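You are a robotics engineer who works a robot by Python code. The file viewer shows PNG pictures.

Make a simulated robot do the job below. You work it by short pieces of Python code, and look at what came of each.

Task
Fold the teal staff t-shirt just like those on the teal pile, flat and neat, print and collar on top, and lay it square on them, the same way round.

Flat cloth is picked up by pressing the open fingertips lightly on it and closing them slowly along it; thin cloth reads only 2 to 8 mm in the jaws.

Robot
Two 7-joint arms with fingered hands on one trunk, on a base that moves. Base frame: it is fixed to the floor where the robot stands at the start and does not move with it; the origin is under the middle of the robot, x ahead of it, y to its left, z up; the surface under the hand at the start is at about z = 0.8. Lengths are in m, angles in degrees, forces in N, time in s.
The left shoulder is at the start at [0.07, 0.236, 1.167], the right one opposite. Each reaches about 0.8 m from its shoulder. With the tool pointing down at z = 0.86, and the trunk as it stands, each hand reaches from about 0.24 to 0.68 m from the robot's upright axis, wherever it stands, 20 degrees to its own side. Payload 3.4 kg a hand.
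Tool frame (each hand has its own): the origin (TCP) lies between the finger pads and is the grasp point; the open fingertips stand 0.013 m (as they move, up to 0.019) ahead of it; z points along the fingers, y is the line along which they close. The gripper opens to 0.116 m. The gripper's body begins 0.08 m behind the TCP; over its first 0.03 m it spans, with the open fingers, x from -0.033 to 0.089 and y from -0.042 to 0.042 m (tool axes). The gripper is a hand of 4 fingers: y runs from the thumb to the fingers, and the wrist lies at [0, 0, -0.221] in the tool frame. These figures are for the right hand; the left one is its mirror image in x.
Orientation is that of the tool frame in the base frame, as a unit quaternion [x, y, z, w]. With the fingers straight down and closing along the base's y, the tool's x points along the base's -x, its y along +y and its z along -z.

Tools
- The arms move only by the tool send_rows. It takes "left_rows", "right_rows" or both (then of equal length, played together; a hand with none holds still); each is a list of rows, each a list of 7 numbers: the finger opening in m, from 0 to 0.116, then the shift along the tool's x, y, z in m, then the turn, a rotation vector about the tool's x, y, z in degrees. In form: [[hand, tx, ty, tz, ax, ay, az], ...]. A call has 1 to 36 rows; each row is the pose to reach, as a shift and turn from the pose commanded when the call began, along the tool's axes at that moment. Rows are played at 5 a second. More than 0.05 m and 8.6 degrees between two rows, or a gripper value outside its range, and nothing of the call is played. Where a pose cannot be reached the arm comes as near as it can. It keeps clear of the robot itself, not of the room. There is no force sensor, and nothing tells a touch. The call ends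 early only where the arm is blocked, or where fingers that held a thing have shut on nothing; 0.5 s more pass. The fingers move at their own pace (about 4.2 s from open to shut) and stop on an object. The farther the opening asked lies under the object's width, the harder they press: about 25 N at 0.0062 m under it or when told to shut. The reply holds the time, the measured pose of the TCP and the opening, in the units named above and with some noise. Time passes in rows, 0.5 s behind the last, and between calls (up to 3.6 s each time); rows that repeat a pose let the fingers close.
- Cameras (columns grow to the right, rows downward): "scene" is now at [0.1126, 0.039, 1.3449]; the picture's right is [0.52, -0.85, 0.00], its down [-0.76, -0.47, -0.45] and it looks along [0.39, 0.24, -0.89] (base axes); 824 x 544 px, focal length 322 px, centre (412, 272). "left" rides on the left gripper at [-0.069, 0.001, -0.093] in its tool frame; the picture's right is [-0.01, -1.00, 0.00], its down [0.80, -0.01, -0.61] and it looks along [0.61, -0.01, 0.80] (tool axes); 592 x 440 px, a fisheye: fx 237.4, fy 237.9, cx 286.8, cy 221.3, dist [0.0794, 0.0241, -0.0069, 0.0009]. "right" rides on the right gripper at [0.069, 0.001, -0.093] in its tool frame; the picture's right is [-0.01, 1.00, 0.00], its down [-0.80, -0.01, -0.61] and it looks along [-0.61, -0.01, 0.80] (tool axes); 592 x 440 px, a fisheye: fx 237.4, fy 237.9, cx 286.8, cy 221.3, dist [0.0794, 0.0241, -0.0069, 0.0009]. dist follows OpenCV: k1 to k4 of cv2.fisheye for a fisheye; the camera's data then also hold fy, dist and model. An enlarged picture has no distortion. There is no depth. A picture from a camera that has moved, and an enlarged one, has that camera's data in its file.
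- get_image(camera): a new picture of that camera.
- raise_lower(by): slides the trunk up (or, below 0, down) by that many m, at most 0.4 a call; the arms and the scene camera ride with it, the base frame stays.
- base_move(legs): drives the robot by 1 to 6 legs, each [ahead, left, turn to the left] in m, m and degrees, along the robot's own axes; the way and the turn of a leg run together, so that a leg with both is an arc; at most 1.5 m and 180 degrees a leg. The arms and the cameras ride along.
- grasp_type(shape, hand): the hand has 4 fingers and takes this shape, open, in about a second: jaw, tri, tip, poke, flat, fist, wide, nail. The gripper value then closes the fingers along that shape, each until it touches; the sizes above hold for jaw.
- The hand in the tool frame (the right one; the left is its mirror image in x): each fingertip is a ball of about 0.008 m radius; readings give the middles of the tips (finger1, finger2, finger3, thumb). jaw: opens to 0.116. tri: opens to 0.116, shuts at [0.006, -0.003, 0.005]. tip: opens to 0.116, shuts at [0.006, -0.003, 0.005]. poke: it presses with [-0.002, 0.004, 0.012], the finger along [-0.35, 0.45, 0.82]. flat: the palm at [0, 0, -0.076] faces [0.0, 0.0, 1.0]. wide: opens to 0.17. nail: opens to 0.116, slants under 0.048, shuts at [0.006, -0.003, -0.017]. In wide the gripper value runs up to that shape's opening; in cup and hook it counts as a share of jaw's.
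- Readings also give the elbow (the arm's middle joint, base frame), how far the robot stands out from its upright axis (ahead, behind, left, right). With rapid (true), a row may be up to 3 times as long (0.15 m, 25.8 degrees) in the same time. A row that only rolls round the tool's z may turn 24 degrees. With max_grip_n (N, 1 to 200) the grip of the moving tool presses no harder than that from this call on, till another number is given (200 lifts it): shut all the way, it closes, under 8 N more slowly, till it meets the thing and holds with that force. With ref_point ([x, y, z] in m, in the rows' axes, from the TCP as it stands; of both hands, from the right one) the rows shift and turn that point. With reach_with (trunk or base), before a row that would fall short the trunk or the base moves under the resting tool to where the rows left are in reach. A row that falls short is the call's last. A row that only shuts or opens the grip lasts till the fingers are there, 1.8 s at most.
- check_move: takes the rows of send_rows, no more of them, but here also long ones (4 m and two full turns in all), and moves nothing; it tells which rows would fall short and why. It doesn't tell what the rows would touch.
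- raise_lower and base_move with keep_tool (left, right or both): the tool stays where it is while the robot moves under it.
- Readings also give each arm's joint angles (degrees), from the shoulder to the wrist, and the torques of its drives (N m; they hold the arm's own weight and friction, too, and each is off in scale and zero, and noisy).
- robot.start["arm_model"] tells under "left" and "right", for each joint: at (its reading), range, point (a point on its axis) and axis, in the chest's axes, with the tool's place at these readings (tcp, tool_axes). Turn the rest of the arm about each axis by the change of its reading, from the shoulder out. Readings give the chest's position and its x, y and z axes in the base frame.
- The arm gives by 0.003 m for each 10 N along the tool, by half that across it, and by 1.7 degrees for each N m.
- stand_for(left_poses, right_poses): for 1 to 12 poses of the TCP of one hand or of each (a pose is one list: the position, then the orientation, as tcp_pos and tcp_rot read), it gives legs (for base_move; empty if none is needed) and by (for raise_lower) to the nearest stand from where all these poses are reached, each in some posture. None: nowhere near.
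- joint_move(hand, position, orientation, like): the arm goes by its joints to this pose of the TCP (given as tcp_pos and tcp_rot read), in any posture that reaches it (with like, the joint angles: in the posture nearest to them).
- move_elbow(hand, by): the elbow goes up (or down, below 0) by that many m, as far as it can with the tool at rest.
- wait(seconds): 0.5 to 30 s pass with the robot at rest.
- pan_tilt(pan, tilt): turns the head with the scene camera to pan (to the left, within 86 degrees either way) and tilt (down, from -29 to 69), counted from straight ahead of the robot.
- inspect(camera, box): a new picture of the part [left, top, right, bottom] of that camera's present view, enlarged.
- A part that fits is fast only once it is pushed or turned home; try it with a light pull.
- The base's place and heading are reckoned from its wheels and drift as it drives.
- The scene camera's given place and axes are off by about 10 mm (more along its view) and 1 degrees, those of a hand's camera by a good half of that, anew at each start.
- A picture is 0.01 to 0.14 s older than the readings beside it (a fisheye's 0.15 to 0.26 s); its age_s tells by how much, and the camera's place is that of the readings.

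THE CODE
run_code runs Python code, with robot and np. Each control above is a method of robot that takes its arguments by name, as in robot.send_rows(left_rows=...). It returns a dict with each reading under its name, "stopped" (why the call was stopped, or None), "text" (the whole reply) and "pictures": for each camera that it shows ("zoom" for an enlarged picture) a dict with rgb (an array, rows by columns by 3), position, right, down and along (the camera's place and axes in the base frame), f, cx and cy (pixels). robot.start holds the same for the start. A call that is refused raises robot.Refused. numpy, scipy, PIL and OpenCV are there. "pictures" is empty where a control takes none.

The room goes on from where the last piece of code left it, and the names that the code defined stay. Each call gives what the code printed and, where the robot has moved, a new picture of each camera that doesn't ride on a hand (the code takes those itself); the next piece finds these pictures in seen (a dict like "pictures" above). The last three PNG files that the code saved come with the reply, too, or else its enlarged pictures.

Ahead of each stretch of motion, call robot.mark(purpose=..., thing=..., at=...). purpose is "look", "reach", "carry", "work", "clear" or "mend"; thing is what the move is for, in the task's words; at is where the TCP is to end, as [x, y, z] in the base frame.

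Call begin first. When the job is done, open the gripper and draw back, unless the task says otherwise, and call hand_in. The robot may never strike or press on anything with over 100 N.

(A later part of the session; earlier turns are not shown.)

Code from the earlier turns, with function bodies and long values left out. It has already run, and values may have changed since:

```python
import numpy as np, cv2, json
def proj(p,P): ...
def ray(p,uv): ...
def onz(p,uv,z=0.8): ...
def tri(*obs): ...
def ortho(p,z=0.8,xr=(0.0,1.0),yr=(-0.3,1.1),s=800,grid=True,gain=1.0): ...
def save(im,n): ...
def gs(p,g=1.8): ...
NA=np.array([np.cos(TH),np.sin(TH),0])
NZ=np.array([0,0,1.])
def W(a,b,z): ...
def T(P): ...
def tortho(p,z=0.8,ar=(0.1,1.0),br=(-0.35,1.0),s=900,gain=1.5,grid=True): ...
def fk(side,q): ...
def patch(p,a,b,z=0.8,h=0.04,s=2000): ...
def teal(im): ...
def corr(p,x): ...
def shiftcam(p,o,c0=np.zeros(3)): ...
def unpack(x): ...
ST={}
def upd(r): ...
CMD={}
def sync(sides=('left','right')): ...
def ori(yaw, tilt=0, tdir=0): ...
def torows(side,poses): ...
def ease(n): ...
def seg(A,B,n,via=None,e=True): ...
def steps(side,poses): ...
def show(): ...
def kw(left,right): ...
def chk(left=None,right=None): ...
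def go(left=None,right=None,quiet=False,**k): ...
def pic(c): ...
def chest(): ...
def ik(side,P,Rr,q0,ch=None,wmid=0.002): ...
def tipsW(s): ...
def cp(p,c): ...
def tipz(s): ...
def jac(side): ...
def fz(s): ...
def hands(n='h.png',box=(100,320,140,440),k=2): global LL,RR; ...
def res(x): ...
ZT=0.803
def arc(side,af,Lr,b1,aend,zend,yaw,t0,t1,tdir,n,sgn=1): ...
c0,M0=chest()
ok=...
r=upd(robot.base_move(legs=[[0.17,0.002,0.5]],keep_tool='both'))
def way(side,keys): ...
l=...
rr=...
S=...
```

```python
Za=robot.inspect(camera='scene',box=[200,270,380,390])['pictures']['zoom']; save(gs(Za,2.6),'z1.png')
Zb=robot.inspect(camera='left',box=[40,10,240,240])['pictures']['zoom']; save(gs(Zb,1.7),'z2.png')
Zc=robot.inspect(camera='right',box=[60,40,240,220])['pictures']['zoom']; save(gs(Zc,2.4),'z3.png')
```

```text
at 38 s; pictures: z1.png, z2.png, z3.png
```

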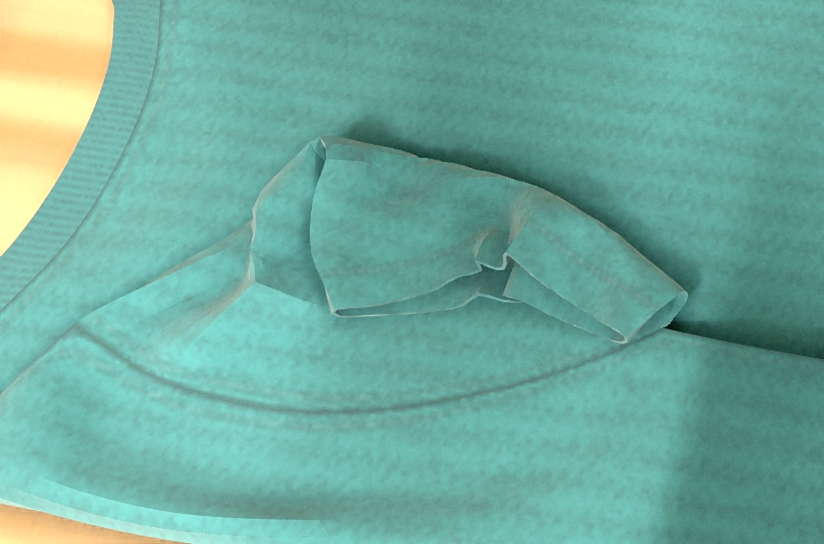

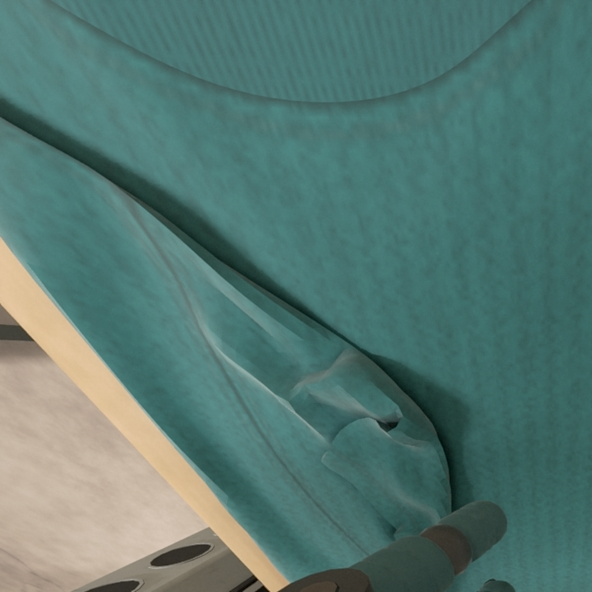

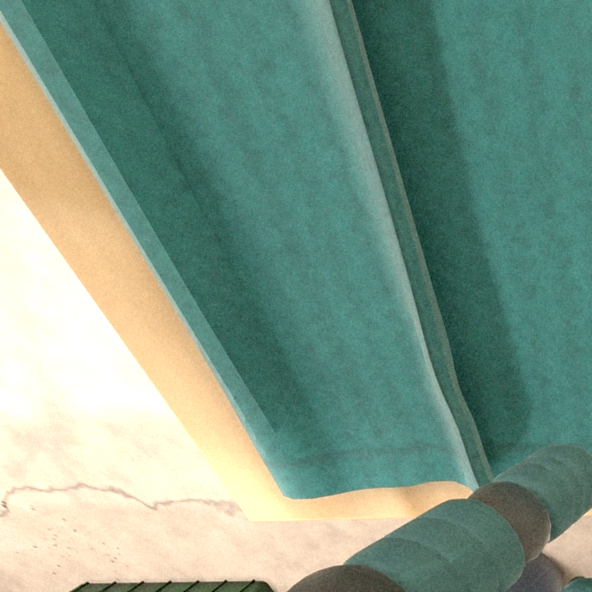

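```python
for nm,a,b in(('tip',(333,315),(213,348)),('ridgeL',(322,138),(215,260)),('hole',(495,268),(388,425)),('seam top',(80,325),(118,188)),('cuff inner',(480,298),(326,452))):
    X,e=tri((cp(Za,'s'),a),(cp(Zb,'l'),b)); print(nm,T(X),e)
Zd=robot.inspect(camera='scene',box=[520,360,640,460])['pictures']['zoom']; save(gs(Zd,2.8),'z1.png')
Ze=robot.inspect(camera='left',box=[150,310,260,400])['pictures']['zoom']; save(gs(Ze,1.8),'z2.png')
```

```text
tip [0.3341 0.3487 0.8159] [array([-74. ,   3.7]), array([67. , 55.3])]
ridgeL [0.3916 0.3644 0.8541] [array([-83.5,  -5.9]), array([103.5, 109.1])]
hole [0.3727 0.3094 0.7661] [array([-60.4,  17.9]), array([29.9, 29.1])]
seam top [0.3215 0.4156 0.8171] [array([-5.5, -0.3]), array([8.5, 7.9])]
cuff inner [0.3483 0.2991 0.8005] [array([-68.4,  17.8]), array([40.1, 31.4])]
at 38 s; pictures: z1.png, z2.png
```

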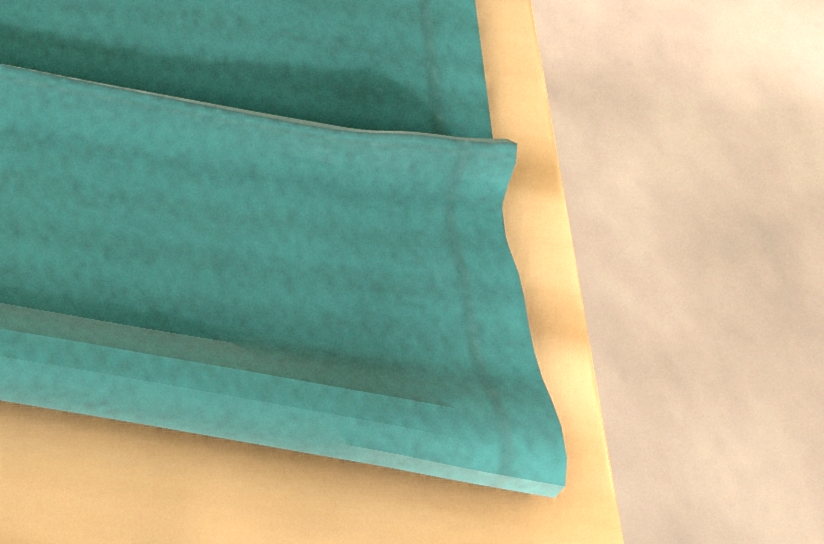

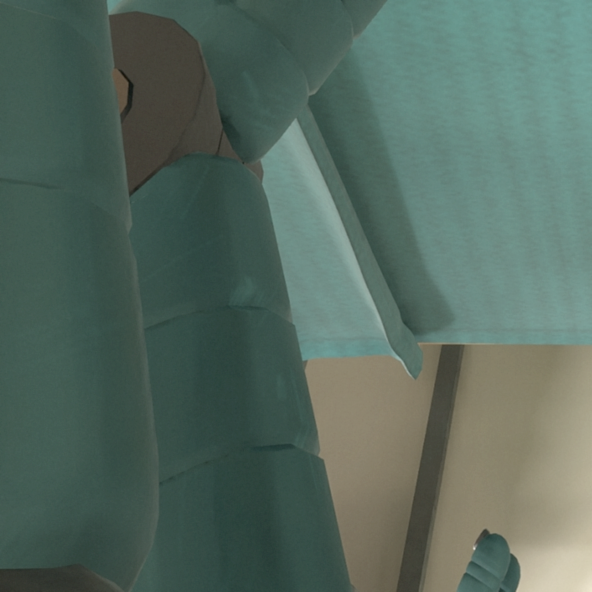

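```python
Zb2=robot.inspect(camera='left',box=[50,20,210,220])['pictures']['zoom']
def heights(pa,pb,ar,br,zs,s=2200,ga=2.2,gb=1.3):
    rows=[]
    for z in zs:
        A=tortho(pa,z,ar,br,s,ga); B=tortho(pb,z,ar,br,s,gb); cv2.putText(A,'z=%.3f'%z,(60,40),0,0.7,(255,255,255),2)
        rows.append(np.hstack([A,B]))
    return np.vstack(rows)
save(heights(cp(Za,'s'),cp(Zb2,'l'),(0.29,0.44),(0.17,0.45),(0.808,0.816,0.824)),'h.png')
```

```text
at 38 s; pictures: h.png
```

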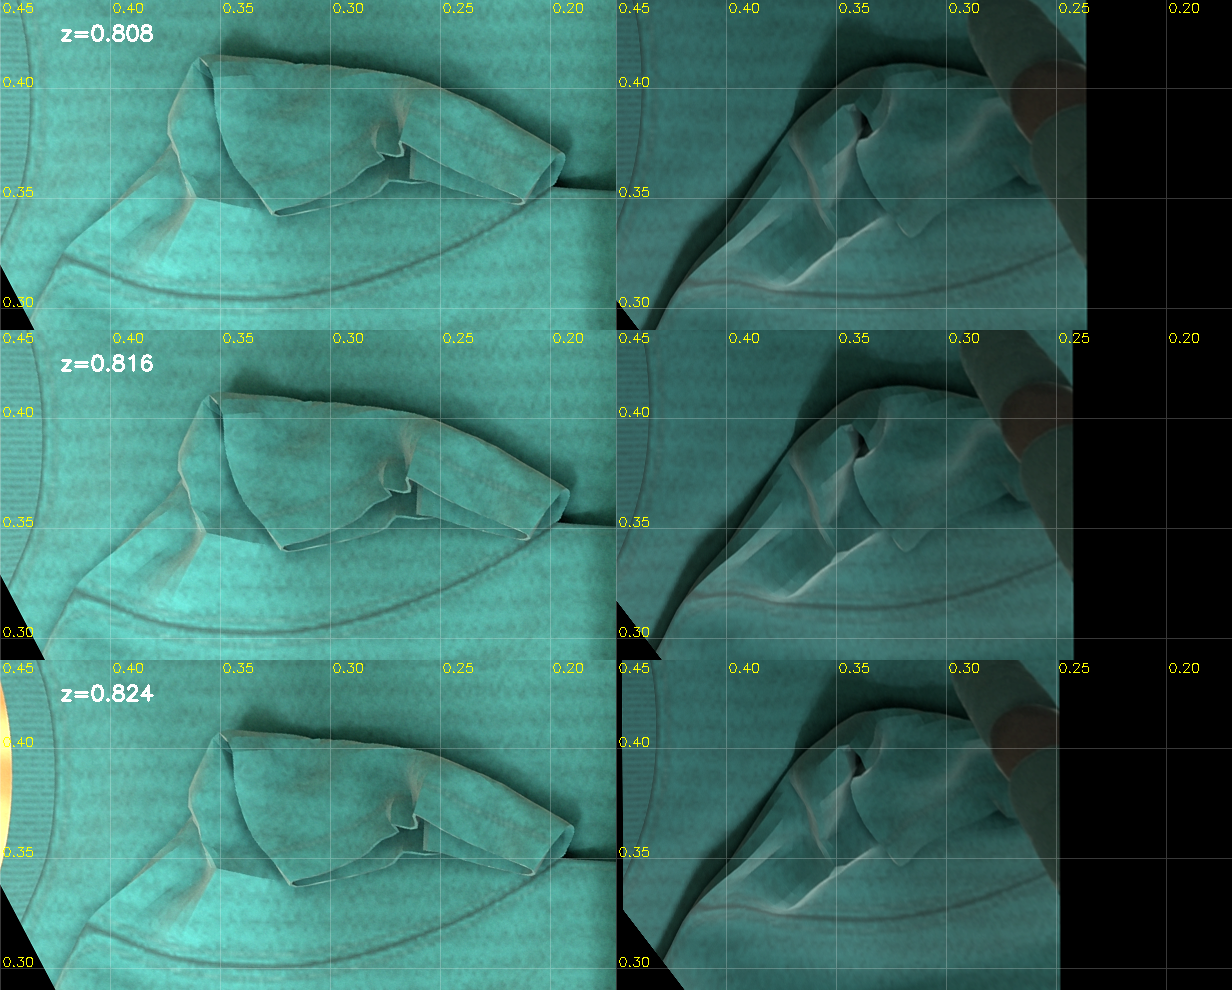

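```python
robot.mark(purpose='mend',thing='sleeve of the teal staff t-shirt',at=W(0.37,0.303,0.824).round(3).tolist())
def lowtip(a,b,z,yaw,tilt,tdir,op,low):
    # pose such that the centre of the pair of tips on tool side 'low' (+1/-1 in y) is at (a,b,z)
    Rr=ori(yaw,tilt,tdir); off=Rr.apply([0,low*(op/2+0.008),0.0045 if op>0.02 else 0.003])
    return [W(a,b,z)-off,Rr,op]
k1=lowtip(0.318,0.303,0.8165,180,25,0,0.04,+1); k2=lowtip(0.362,0.303,0.8165,180,25,0,0.04,+1)
l=seg(CMD['left'],k1,9,via=W(0.345,0.303,0.92))+seg(k1,k2,5,e=False)
print(T(k1[0]),T(k2[0]),steps('left',l))
if 'every row' in chk(l):
    go(l)
    Za=robot.inspect(camera='scene',box=[200,250,380,390])['pictures']['zoom']; save(gs(Za,2.6),'z1.png')
    Zb=robot.inspect(camera='left',box=[150,60,430,340])['pictures']['zoom']; save(gs(Zb,1.7),'z2.png')
```

```text
[0.3415 0.303  0.8324] [0.3855 0.303  0.8324] (np.float64(0.027699896221209986), np.float64(3.532235939643343))
left hand would fall short: row 5, 6, 7, 8, 9, 10, 11, 12, 13, 14 (row 5: joint 4 at its end (1 is at the shoulder); short by 0.022 m and 3.0 degrees; the last pose is in reach with the trunk moved by 0.05 m; with reach_with the robot looks for a place from which the rows are in reach)
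left fingertips at the last pose, as now bent (base frame): [[0.253, 0.409, 0.817], [0.264, 0.373, 0.816], [0.316, 0.388, 0.843], [0.305, 0.424, 0.843]]
at 38 s; pictures: scene
```

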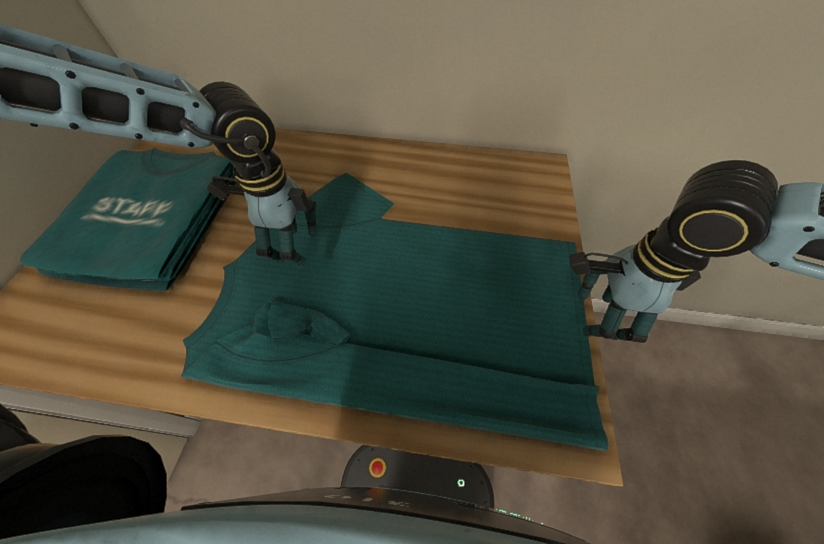

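```python
show()
c0,M0=chest(); q0=np.array(ST['left_joint angles'])
for yaw,seed in((180,[105,64,-116,125,-92,76,60]),(0,[105,64,-116,125,88,-76,60])):
    for tgt,tl in(((0.40,0.303,0.93),0),((0.37,0.303,0.90),10)):
        for dz in (0,0.06):
            ch=(c0+dz*NZ,M0)
            q,e,el=ik('left',W(*tgt),ori(yaw,tl,0),np.array(seed,float),ch); print(yaw,tgt,dz,q.round(0),round(e,4),el)
            path=np.array([T(ch[0]+M0@fk('left',q0+(q-q0)*t)[0]) for t in np.linspace(0,1,11)]); print('   min',path.min(0),'max',path.max(0))
```

```text
t 37.5 stopped None base [0.0327, 0.049, 16.1] chest z 1.1701
left tcp [0.487  0.3049 0.9018] err [-3.  -0.1  1.8] ang 0.3 open 0.0451 elbow [0.281  0.4586 1.292 ]
   q [-46.2, 135.0, 26.4, 111.7, -68.6, 54.4, 42.8] tau [10.57, 1.27, 7.13, -2.11, 0.13, 0.1, -0.08]
   tips [[-0.0189, 0.0307, 0.0036], [0.0191, 0.0297, 0.0054], [0.0193, -0.0309, 0.0039], [-0.0186, -0.0299, 0.0041]]
right tcp [ 0.4297 -0.1901  0.9004] err [-0.3 -0.1  0.4] ang 0.3 open 0.0445 elbow [ 0.256  -0.4322  1.195 ]
   q [104.9, 63.9, -115.6, 125.5, 88.4, -76.3, 60.1] tau [10.54, -0.14, 3.08, -1.38, 0.03, 0.02, 0.1]
   tips [[0.0188, 0.0295, 0.0044], [-0.0192, 0.0304, 0.0041], [-0.0192, -0.0294, 0.0048], [0.019, -0.03, 0.004]]
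180 (0.4, 0.303, 0.93) 0 [ 109.   77. -114.  133.  -91.   83.   55.] 0.0 [0.2038 0.5332 1.1883]
   min [0.3956 0.303  0.9032] max [0.4855 0.4617 0.95  ]
180 (0.4, 0.303, 0.93) 0.06 [ 103.   75. -120.  130.  -99.   74.   56.] 0.0 [0.2155 0.5295 1.238 ]
   min [0.3917 0.303  0.9223] max [0.4855 0.4716 0.997 ]
180 (0.37, 0.303, 0.9) 0 [ 104.   86. -118.  143. -106.   77.   59.] 0.008 [0.1652 0.5436 1.1694]
   min [0.374  0.3033 0.8883] max [0.4855 0.4732 0.9424]
180 (0.37, 0.303, 0.9) 0.06 [  96.   84. -125.  142. -122.   68.   65.] 0.0 [0.1728 0.5419 1.2207]
   min [0.3643 0.303  0.8959] max [0.4855 0.489  0.9879]
0 (0.4, 0.303, 0.93) 0 [ 109.   77. -114.  133.   89.  -83.   55.] 0.0 [0.2036 0.5333 1.1882]
   min [0.4    0.303  0.9032] max [0.5975 0.4441 1.0815]
0 (0.4, 0.303, 0.93) 0.06 [ 103.   75. -120.  130.   81.  -74.   56.] 0.0 [0.2153 0.5296 1.2379]
   min [0.4   0.303 0.93 ] max [0.5864 0.4302 1.0975]
0 (0.37, 0.303, 0.9) 0 [ 104.   86. -117.  143.   74.  -77.   59.] 0.008 [0.165  0.5436 1.1691]
   min [0.3777 0.3033 0.8982] max [0.5701 0.4206 1.0543]
0 (0.37, 0.303, 0.9) 0.06 [  96.   84. -125.  142.   58.  -68.   65.] 0.0 [0.1725 0.542  1.2207]
   min [0.37  0.303 0.9  ] max [0.5478 0.4015 1.059 ]
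at 38 s; pictures: none, as the robot has not moved
```

```python
robot.mark(purpose='mend',thing='sleeve of the teal staff t-shirt',at=W(0.37,0.303,0.824).round(3).tolist())
r=upd(robot.raise_lower(by=0.06)); sync()
tg=[W(0.375,0.303,0.905),ori(0,8,0),0.045]
q,e,el=ik('left',tg[0],tg[1],np.array([96,84,-125,140,58,-68,65.])); print(q,e)
r=upd(robot.joint_move(hand='left',position=tg[0].tolist(),orientation=tg[1].as_quat().tolist(),like=q.tolist()))
CMD['left']=tg; show()
k1=lowtip(0.318,0.303,0.8165,0,22,0,0.04,-1); k2=lowtip(0.362,0.303,0.8165,0,22,0,0.04,-1)
l=seg(CMD['left'],k1,5,via=W(0.343,0.303,0.87))+seg(k1,k2,5,e=False)
chk(l)
```

```text
[  97.341    82.4754 -122.8192  140.3318   62.9857  -69.3727   63.0823] 7.119286050418055e-07
t 42.6 stopped None base [0.0327, 0.049, 16.1] chest z 1.2278
left tcp [0.3748 0.3034 0.9053] err [-0.2  0.4  0.3] ang 0.1 open 0.0454 elbow [0.1775 0.543  1.217 ]
   q [92.8, 82.9, -117.8, 140.8, 62.9, -70.3, 62.9] tau [6.03, -1.5, 6.31, 2.2, 0.06, 0.15, -0.1]
   tips [[-0.0189, 0.0307, 0.0036], [0.0191, 0.0297, 0.0054], [0.0193, -0.0309, 0.0039], [-0.0199, -0.0315, 0.0042]]
right tcp [ 0.4295 -0.1897  0.9603] err [0.  0.4 1. ] ang 0.1 open 0.0445 elbow [ 0.2563 -0.4313  1.254 ]
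   q [105.5, 63.8, -115.8, 125.5, 88.9, -76.4, 60.1] tau [10.6, -0.48, 3.14, -1.26, -0.06, 0.09, 0.09]
   tips [[0.0188, 0.0295, 0.0044], [-0.0192, 0.0304, 0.0041], [-0.0192, -0.0294, 0.0048], [0.019, -0.03, 0.004]]
left hand would fall short: row 2, 3, 4 (row 2: joint 4 at its end (1 is at the shoulder); short by 0.006 m and 1.0 degrees; another posture of the arm reaches the last pose; with reach_with the robot looks for a place from which the rows are in reach)
left fingertips at the last pose, as now bent (base frame): [[0.319, 0.389, 0.839], [0.309, 0.426, 0.838], [0.254, 0.41, 0.816], [0.265, 0.373, 0.816]]
at 43 s; pictures: scene
```

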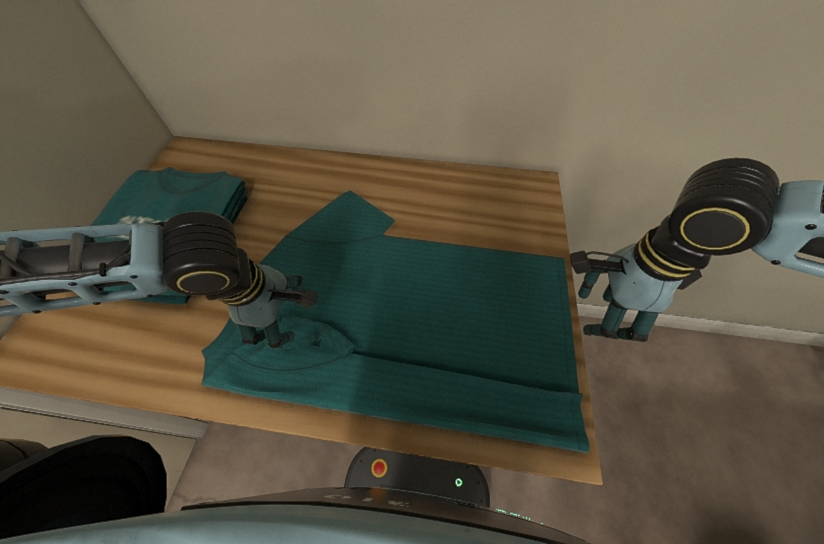

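```python
k1=lowtip(0.320,0.303,0.8165,0,21,0,0.04,-1); k2=lowtip(0.362,0.303,0.8165,0,23,0,0.04,-1)
l=way('left',[([W(0.354,0.303,0.85),ori(0,12,0),0.04],3),(k1,3),(k2,5)])
if 'every row' in chk(l):
    go(l)
    Za=robot.inspect(camera='scene',box=[210,270,390,400])['pictures']['zoom']; save(gs(Za,2.6),'z1.png')
    Zb=robot.inspect(camera='left',box=[150,60,430,340])['pictures']['zoom']; save(gs(Zb,1.7),'z2.png')
```

```text
every row is in reach
left fingertips at the last pose, as now bent (base frame): [[0.319, 0.389, 0.84], [0.309, 0.426, 0.839], [0.254, 0.41, 0.816], [0.265, 0.373, 0.816]]
t 45.6 stopped None base [0.0327, 0.049, 16.1] chest z 1.2276
left tcp [0.3859 0.3036 0.8321] err [-0.1  0.6  0.5] ang 0.3 open 0.039 elbow [0.1837 0.539  1.191 ]
   q [71.7, 79.6, -119.1, 137.3, 23.9, -57.3, 81.9] tau [4.88, 0.25, 5.45, 3.72, -0.44, 0.16, -0.02]
   tips [[-0.0188, 0.0279, 0.0058], [0.0194, 0.0283, 0.005], [0.0192, -0.028, 0.005], [-0.0187, -0.028, 0.0047]]
right tcp [ 0.4295 -0.1898  0.9604] err [-0.   0.3  1.1] ang 0.1 open 0.0445 elbow [ 0.2563 -0.4313  1.254 ]
   q [105.5, 63.8, -115.8, 125.5, 88.9, -76.5, 60.1] tau [10.1, -0.5, 3.04, -1.23, -0.02, 0.11, 0.14]
   tips [[0.0188, 0.0295, 0.0044], [-0.0192, 0.0304, 0.0041], [-0.0192, -0.0294, 0.0048], [0.019, -0.03, 0.004]]
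at 46 s; pictures: scene, z1.png, z2.png
```

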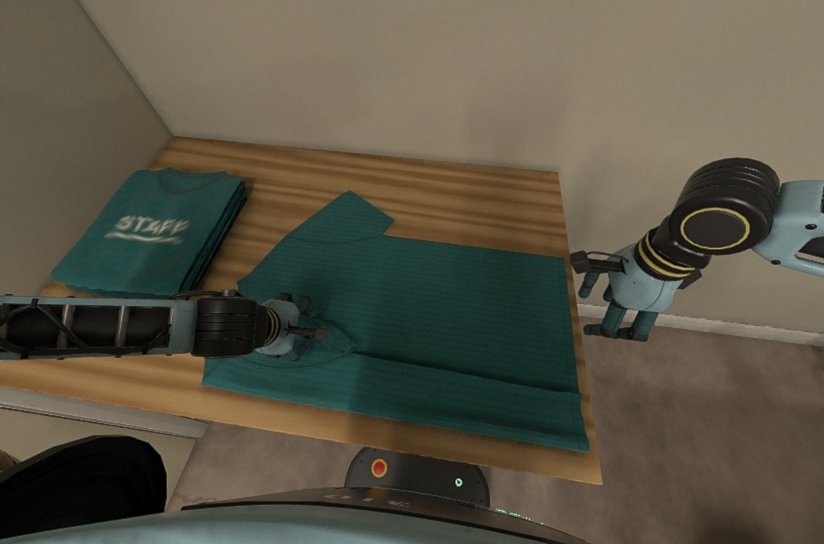

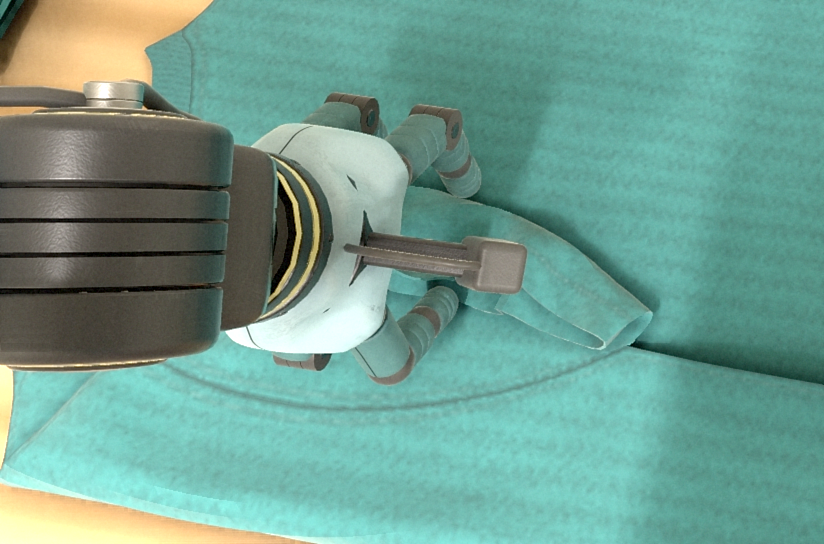

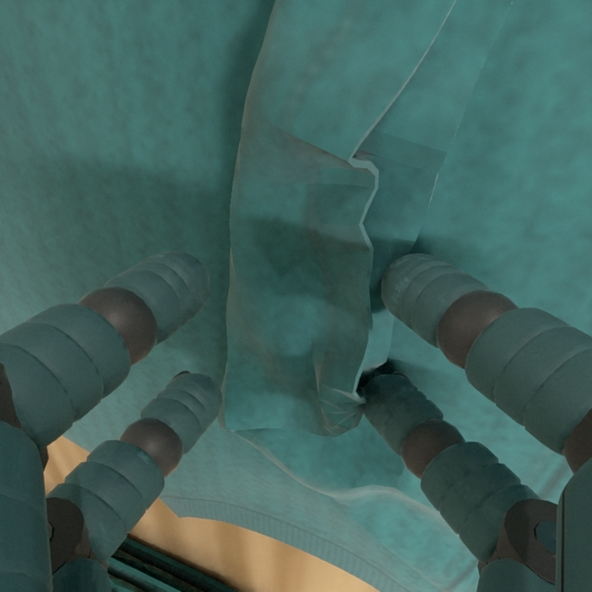

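```python
ks=[lowtip(0.362+0.005*t,0.303,0.8165+0.004*t,0,23,0,0.04*(1-t),-1) for t in np.linspace(0,1,7)[1:]]
ks[-1][2]=0.0
go(ks,max_grip_n=8,quiet=True)
l=seg(CMD['left'],[W(0.405,0.305,0.862),ori(0,8,0),0.0],5,via=W(0.38,0.303,0.85))
go(l)
Za=robot.inspect(camera='scene',box=[210,250,390,400])['pictures']['zoom']; save(gs(Za,2.6),'z1.png')
Zb=robot.inspect(camera='left',box=[150,60,430,340])['pictures']['zoom']; save(gs(Zb,1.7),'z2.png')
```

```text
t 48.9 stopped None base [0.0328, 0.049, 16.1] chest z 1.2276
left tcp [0.4049 0.3055 0.862 ] err [-0.1  0.5  0. ] ang 0.2 open 0.0074 elbow [0.208  0.5331 1.202 ]
   q [80.4, 75.8, -111.2, 130.4, 59.6, -64.8, 62.6] tau [7.12, -0.46, 7.42, 2.41, 0.05, 0.06, -0.1]
   tips [[-0.0189, 0.0072, 0.0017], [0.019, 0.0078, 0.0033], [0.0198, -0.0084, 0.0037], [-0.0186, -0.0112, 0.0036]]
right tcp [ 0.4295 -0.1897  0.9604] err [0.  0.4 1.1] ang 0.1 open 0.0445 elbow [ 0.2563 -0.4313  1.254 ]
   q [105.5, 63.8, -115.8, 125.5, 88.9, -76.5, 60.1] tau [10.37, -0.07, 3.11, -1.19, -0.03, 0.08, 0.08]
   tips [[0.0188, 0.0295, 0.0044], [-0.0192, 0.0304, 0.0041], [-0.0192, -0.0294, 0.0048], [0.019, -0.03, 0.004]]
at 49 s; pictures: scene, z1.png, z2.png
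```

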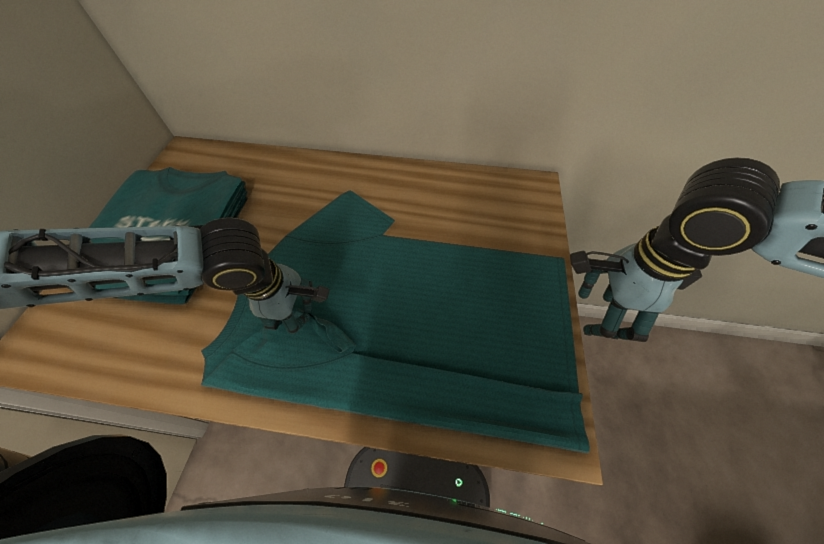

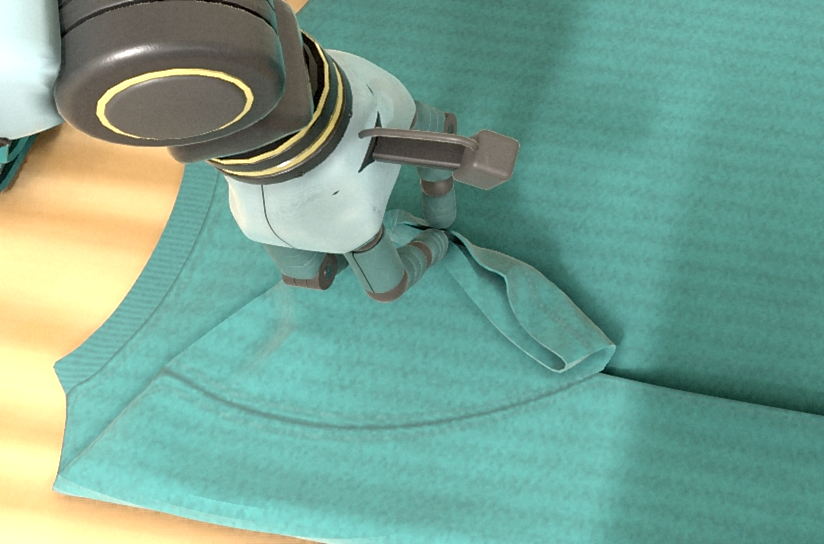

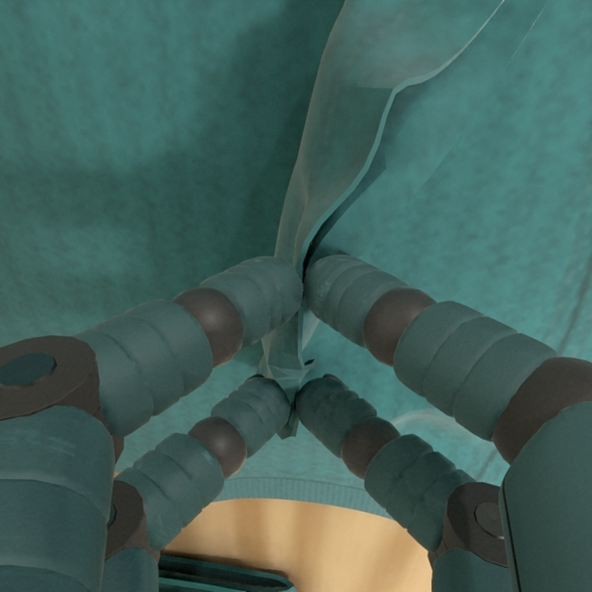

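```python
l=seg(CMD['left'],[W(0.468,0.306,0.828),ori(0,25,180),0.0],8,via=W(0.445,0.306,0.865))
if 'every row' in chk(l):
    go(l)
    S=pic('scene'); save(tortho(cp(S,'s'),0.806,(0.2,0.6),(0.05,0.55),2000,2.2),'o.png')
    Zb=robot.inspect(camera='left',box=[150,20,470,340])['pictures']['zoom']; save(gs(Zb,1.7),'z2.png')
```

```text
every row is in reach
left fingertips at the last pose, as now bent (base frame): [[0.373, 0.408, 0.824], [0.364, 0.445, 0.822], [0.35, 0.441, 0.829], [0.358, 0.404, 0.829]]
t 51.1 stopped None base [0.0327, 0.049, 16.1] chest z 1.2264
left tcp [0.4683 0.3061 0.8283] err [0.3 0.1 0.3] ang 0.1 open 0.007 elbow [0.3277 0.4439 1.173 ]
   q [78.0, 43.7, -108.2, 77.9, 101.2, -83.0, 32.2] tau [11.68, -0.56, 7.67, 0.31, 0.19, -0.29, -0.12]
   tips [[-0.0189, 0.0072, 0.0017], [0.019, 0.0078, 0.0033], [0.0187, -0.0096, 0.0039], [-0.0186, -0.0112, 0.0036]]
right tcp [ 0.4294 -0.19    0.9604] err [-0.1  0.1  1.1] ang 0.2 open 0.0445 elbow [ 0.256  -0.4322  1.253 ]
   q [105.7, 64.0, -115.7, 125.8, 89.0, -76.7, 60.2] tau [9.94, -0.33, 2.95, -1.2, -0.03, 0.06, 0.11]
   tips [[0.0188, 0.0295, 0.0044], [-0.0192, 0.0304, 0.0041], [-0.0192, -0.0294, 0.0048], [0.019, -0.03, 0.004]]
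at 51 s; pictures: scene, o.png, z2.png
```

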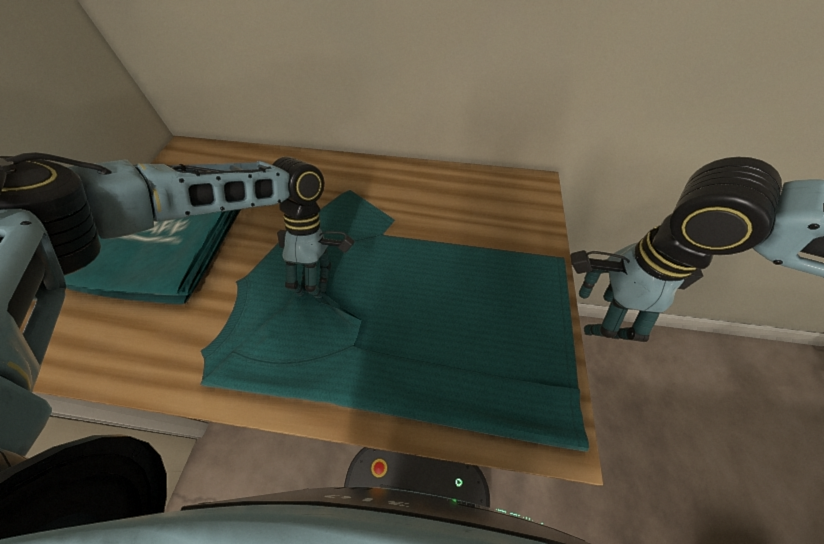

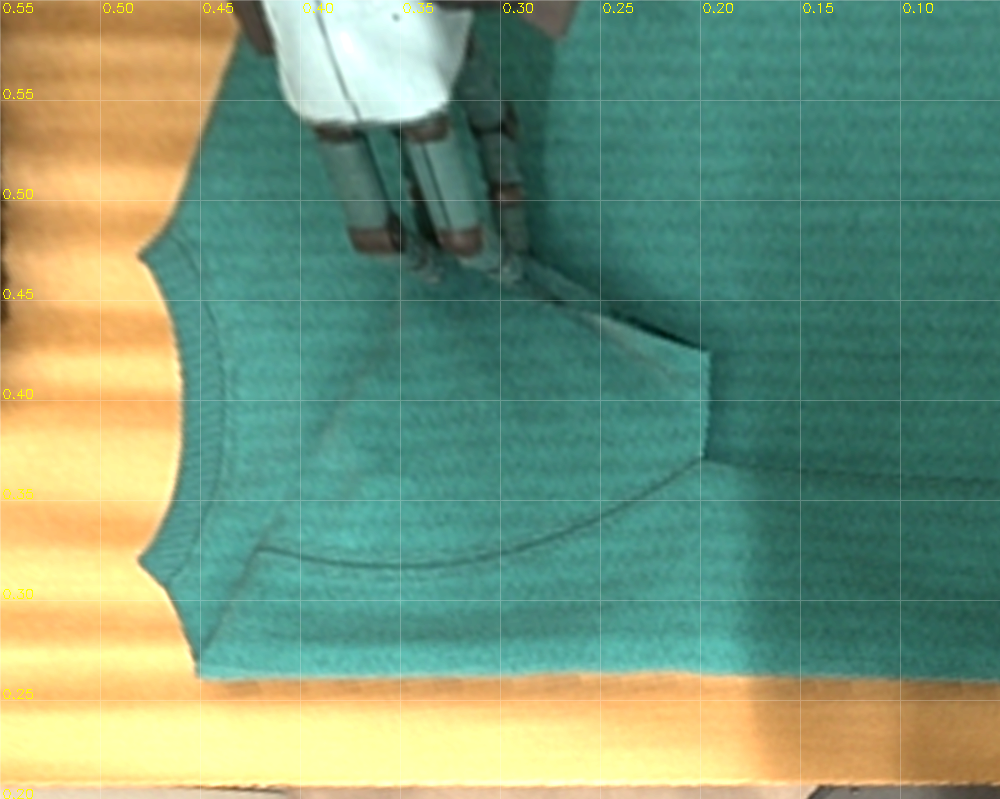

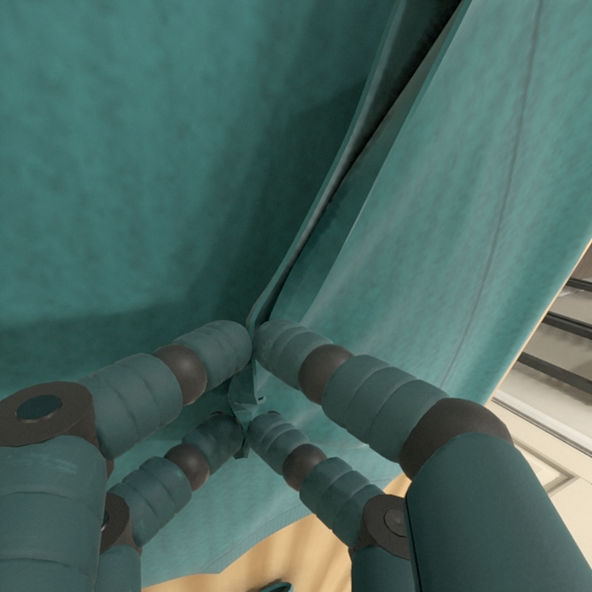

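```python
robot.mark(purpose='clear',thing='sleeve of the teal staff t-shirt',at=W(0.62,0.297,0.93).round(3).tolist())
l=way('left',[([W(0.478,0.306,0.828),ori(0,19,180),0.028],5),([W(0.545,0.306,0.824),ori(0,0,180),0.03],7),([W(0.58,0.302,0.86),ori(0),0.042],3),([W(0.625,0.296,0.925),ori(0),0.06],4)])
rr=[list(CMD['right'])]*12+seg(CMD['right'],[W(0.515,-0.188,0.925),ori(0),0.06],7)
if 'every row' in chk(l,rr):
    go(l,rr)
    S=pic('scene'); save(tortho(cp(S,'s'),0.805,(0.15,0.85),(-0.3,0.6),1400,1.9),'o.png')
    Za=robot.inspect(camera='scene',box=[190,260,390,410])['pictures']['zoom']; save(gs(Za,2.5),'z1.png')
    hands(box=(0,440,0,592),k=1.3)
```

```text
every row is in reach
left fingertips at the last pose, as now bent (base frame): [[0.528, 0.443, 0.923], [0.519, 0.48, 0.922], [0.503, 0.475, 0.921], [0.513, 0.439, 0.921]]
right fingertips at the last pose, as now bent (base frame): [[0.571, -0.009, 0.922], [0.582, -0.045, 0.923], [0.524, -0.062, 0.921], [0.513, -0.026, 0.922]]
t 55.8 stopped None base [0.0328, 0.049, 16.1] chest z 1.2276
left tcp [0.6252 0.2964 0.9252] err [0.2 0.4 0.2] ang 0.3 open 0.0602 elbow [0.3505 0.4184 1.214 ]
   q [88.2, 37.6, -102.3, 67.4, 93.8, -77.1, 29.8] tau [14.22, -1.18, 8.01, 0.04, 0.03, 0.06, -0.04]
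   tips [[-0.0193, 0.0381, 0.0052], [0.0193, 0.0381, 0.0059], [0.0196, -0.0386, 0.0047], [-0.0193, -0.0377, 0.0049]]
right tcp [ 0.5149 -0.1882  0.9265] err [-0.1 -0.2  1.5] ang 0.5 open 0.0595 elbow [ 0.3083 -0.3923  1.249 ]
   q [100.0, 50.4, -116.1, 103.6, 91.5, -70.6, 51.4] tau [13.46, 0.51, 3.31, -1.09, -0.18, 0.14, 0.15]
   tips [[0.0185, 0.0377, 0.004], [-0.0186, 0.0372, 0.0039], [-0.0189, -0.0386, 0.0048], [0.0191, -0.0385, 0.0043]]
at 56 s; pictures: scene, o.png, z1.png, h.png
```

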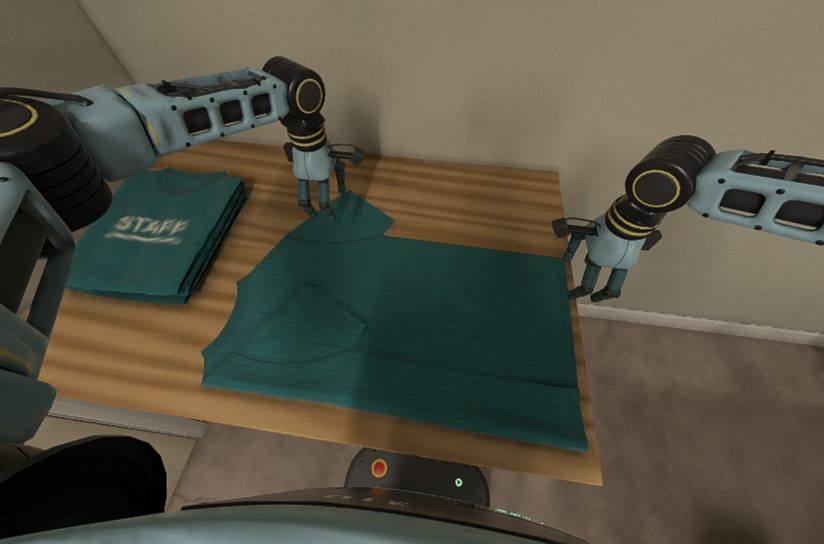

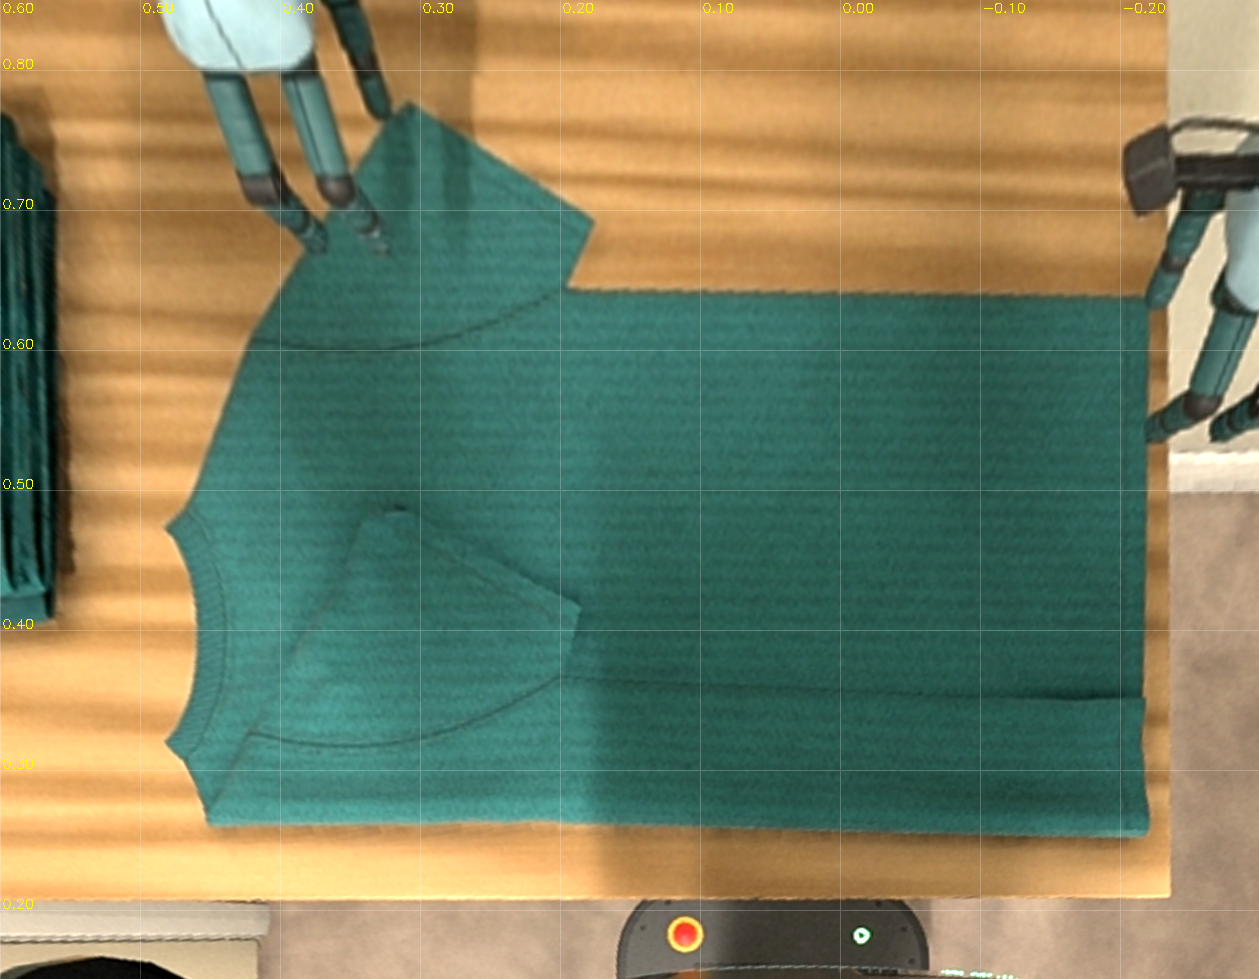

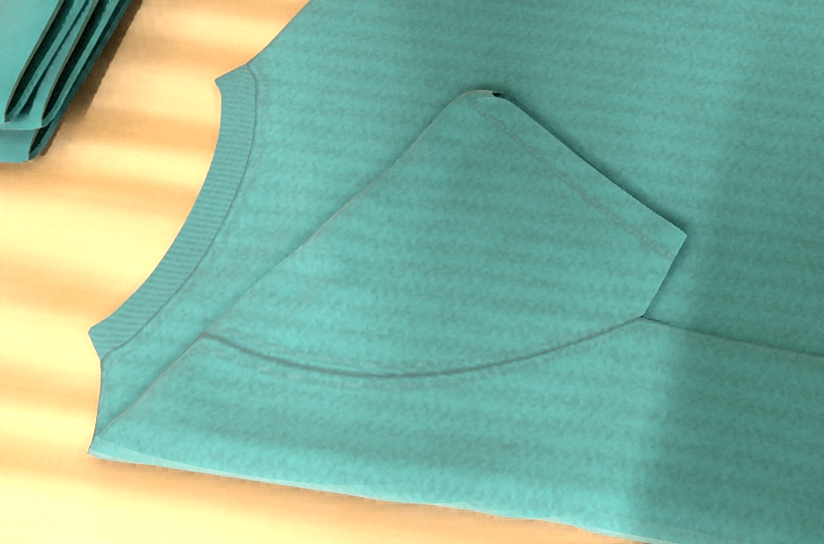

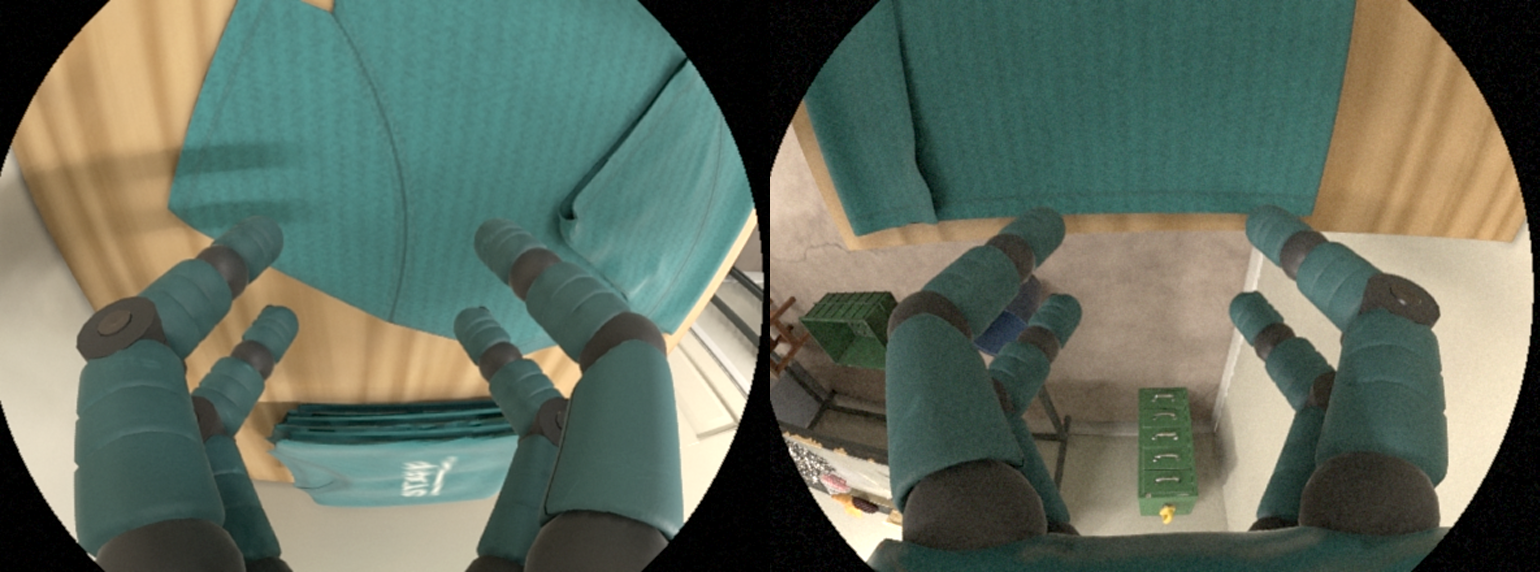

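```python
robot.mark(purpose='reach',thing='teal staff t-shirt',at=W(0.755,0.296,0.813).round(3).tolist())
r=upd(robot.base_move(legs=[[0.108,0.0,0.0]])); print(r['stopped'])
r=upd(robot.raise_lower(by=-0.05)); sync(); show()
S=pic('scene'); save(tortho(cp(S,'s'),0.803,(0.15,0.95),(-0.3,0.6),1300,1.9),'o.png')
hands(box=(0,440,0,592),k=1.3)
i1=tortho(cp(LL,'l'),ZT,(0.60,0.85),(0.15,0.42),2000,1.2); i2=tortho(cp(RR,'r'),ZT,(0.50,0.75),(-0.28,-0.02),2000,1.4)
save(np.hstack([i1,i2]),'h2.png')
```

```text
None
t 59.1 stopped None base [0.1363, 0.0797, 15.9] chest z 1.1752
left tcp [0.732  0.2968 0.8756] err [0. 0. 0.] ang 0.0 open 0.0602 elbow [0.4578 0.4183 1.164 ]
   q [88.9, 37.6, -103.0, 67.6, 94.4, -77.1, 29.8] tau [13.45, -1.23, 7.97, -0.39, 0.12, 0.09, -0.11]
   tips [[-0.0193, 0.0381, 0.0052], [0.0193, 0.0381, 0.0059], [0.0196, -0.0386, 0.0047], [-0.0193, -0.0377, 0.0049]]
right tcp [ 0.6216 -0.188   0.877 ] err [0. 0. 0.] ang 0.0 open 0.0595 elbow [ 0.4143 -0.3931  1.198 ]
   q [100.6, 50.5, -116.4, 103.8, 91.8, -70.6, 51.4] tau [12.85, -0.21, 3.38, -1.59, -0.16, 0.15, 0.1]
   tips [[0.0185, 0.0377, 0.004], [-0.0186, 0.0372, 0.0039], [-0.0189, -0.0386, 0.0048], [0.0191, -0.0385, 0.0043]]
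at 59 s; pictures: scene, o.png, h.png, h2.png
```

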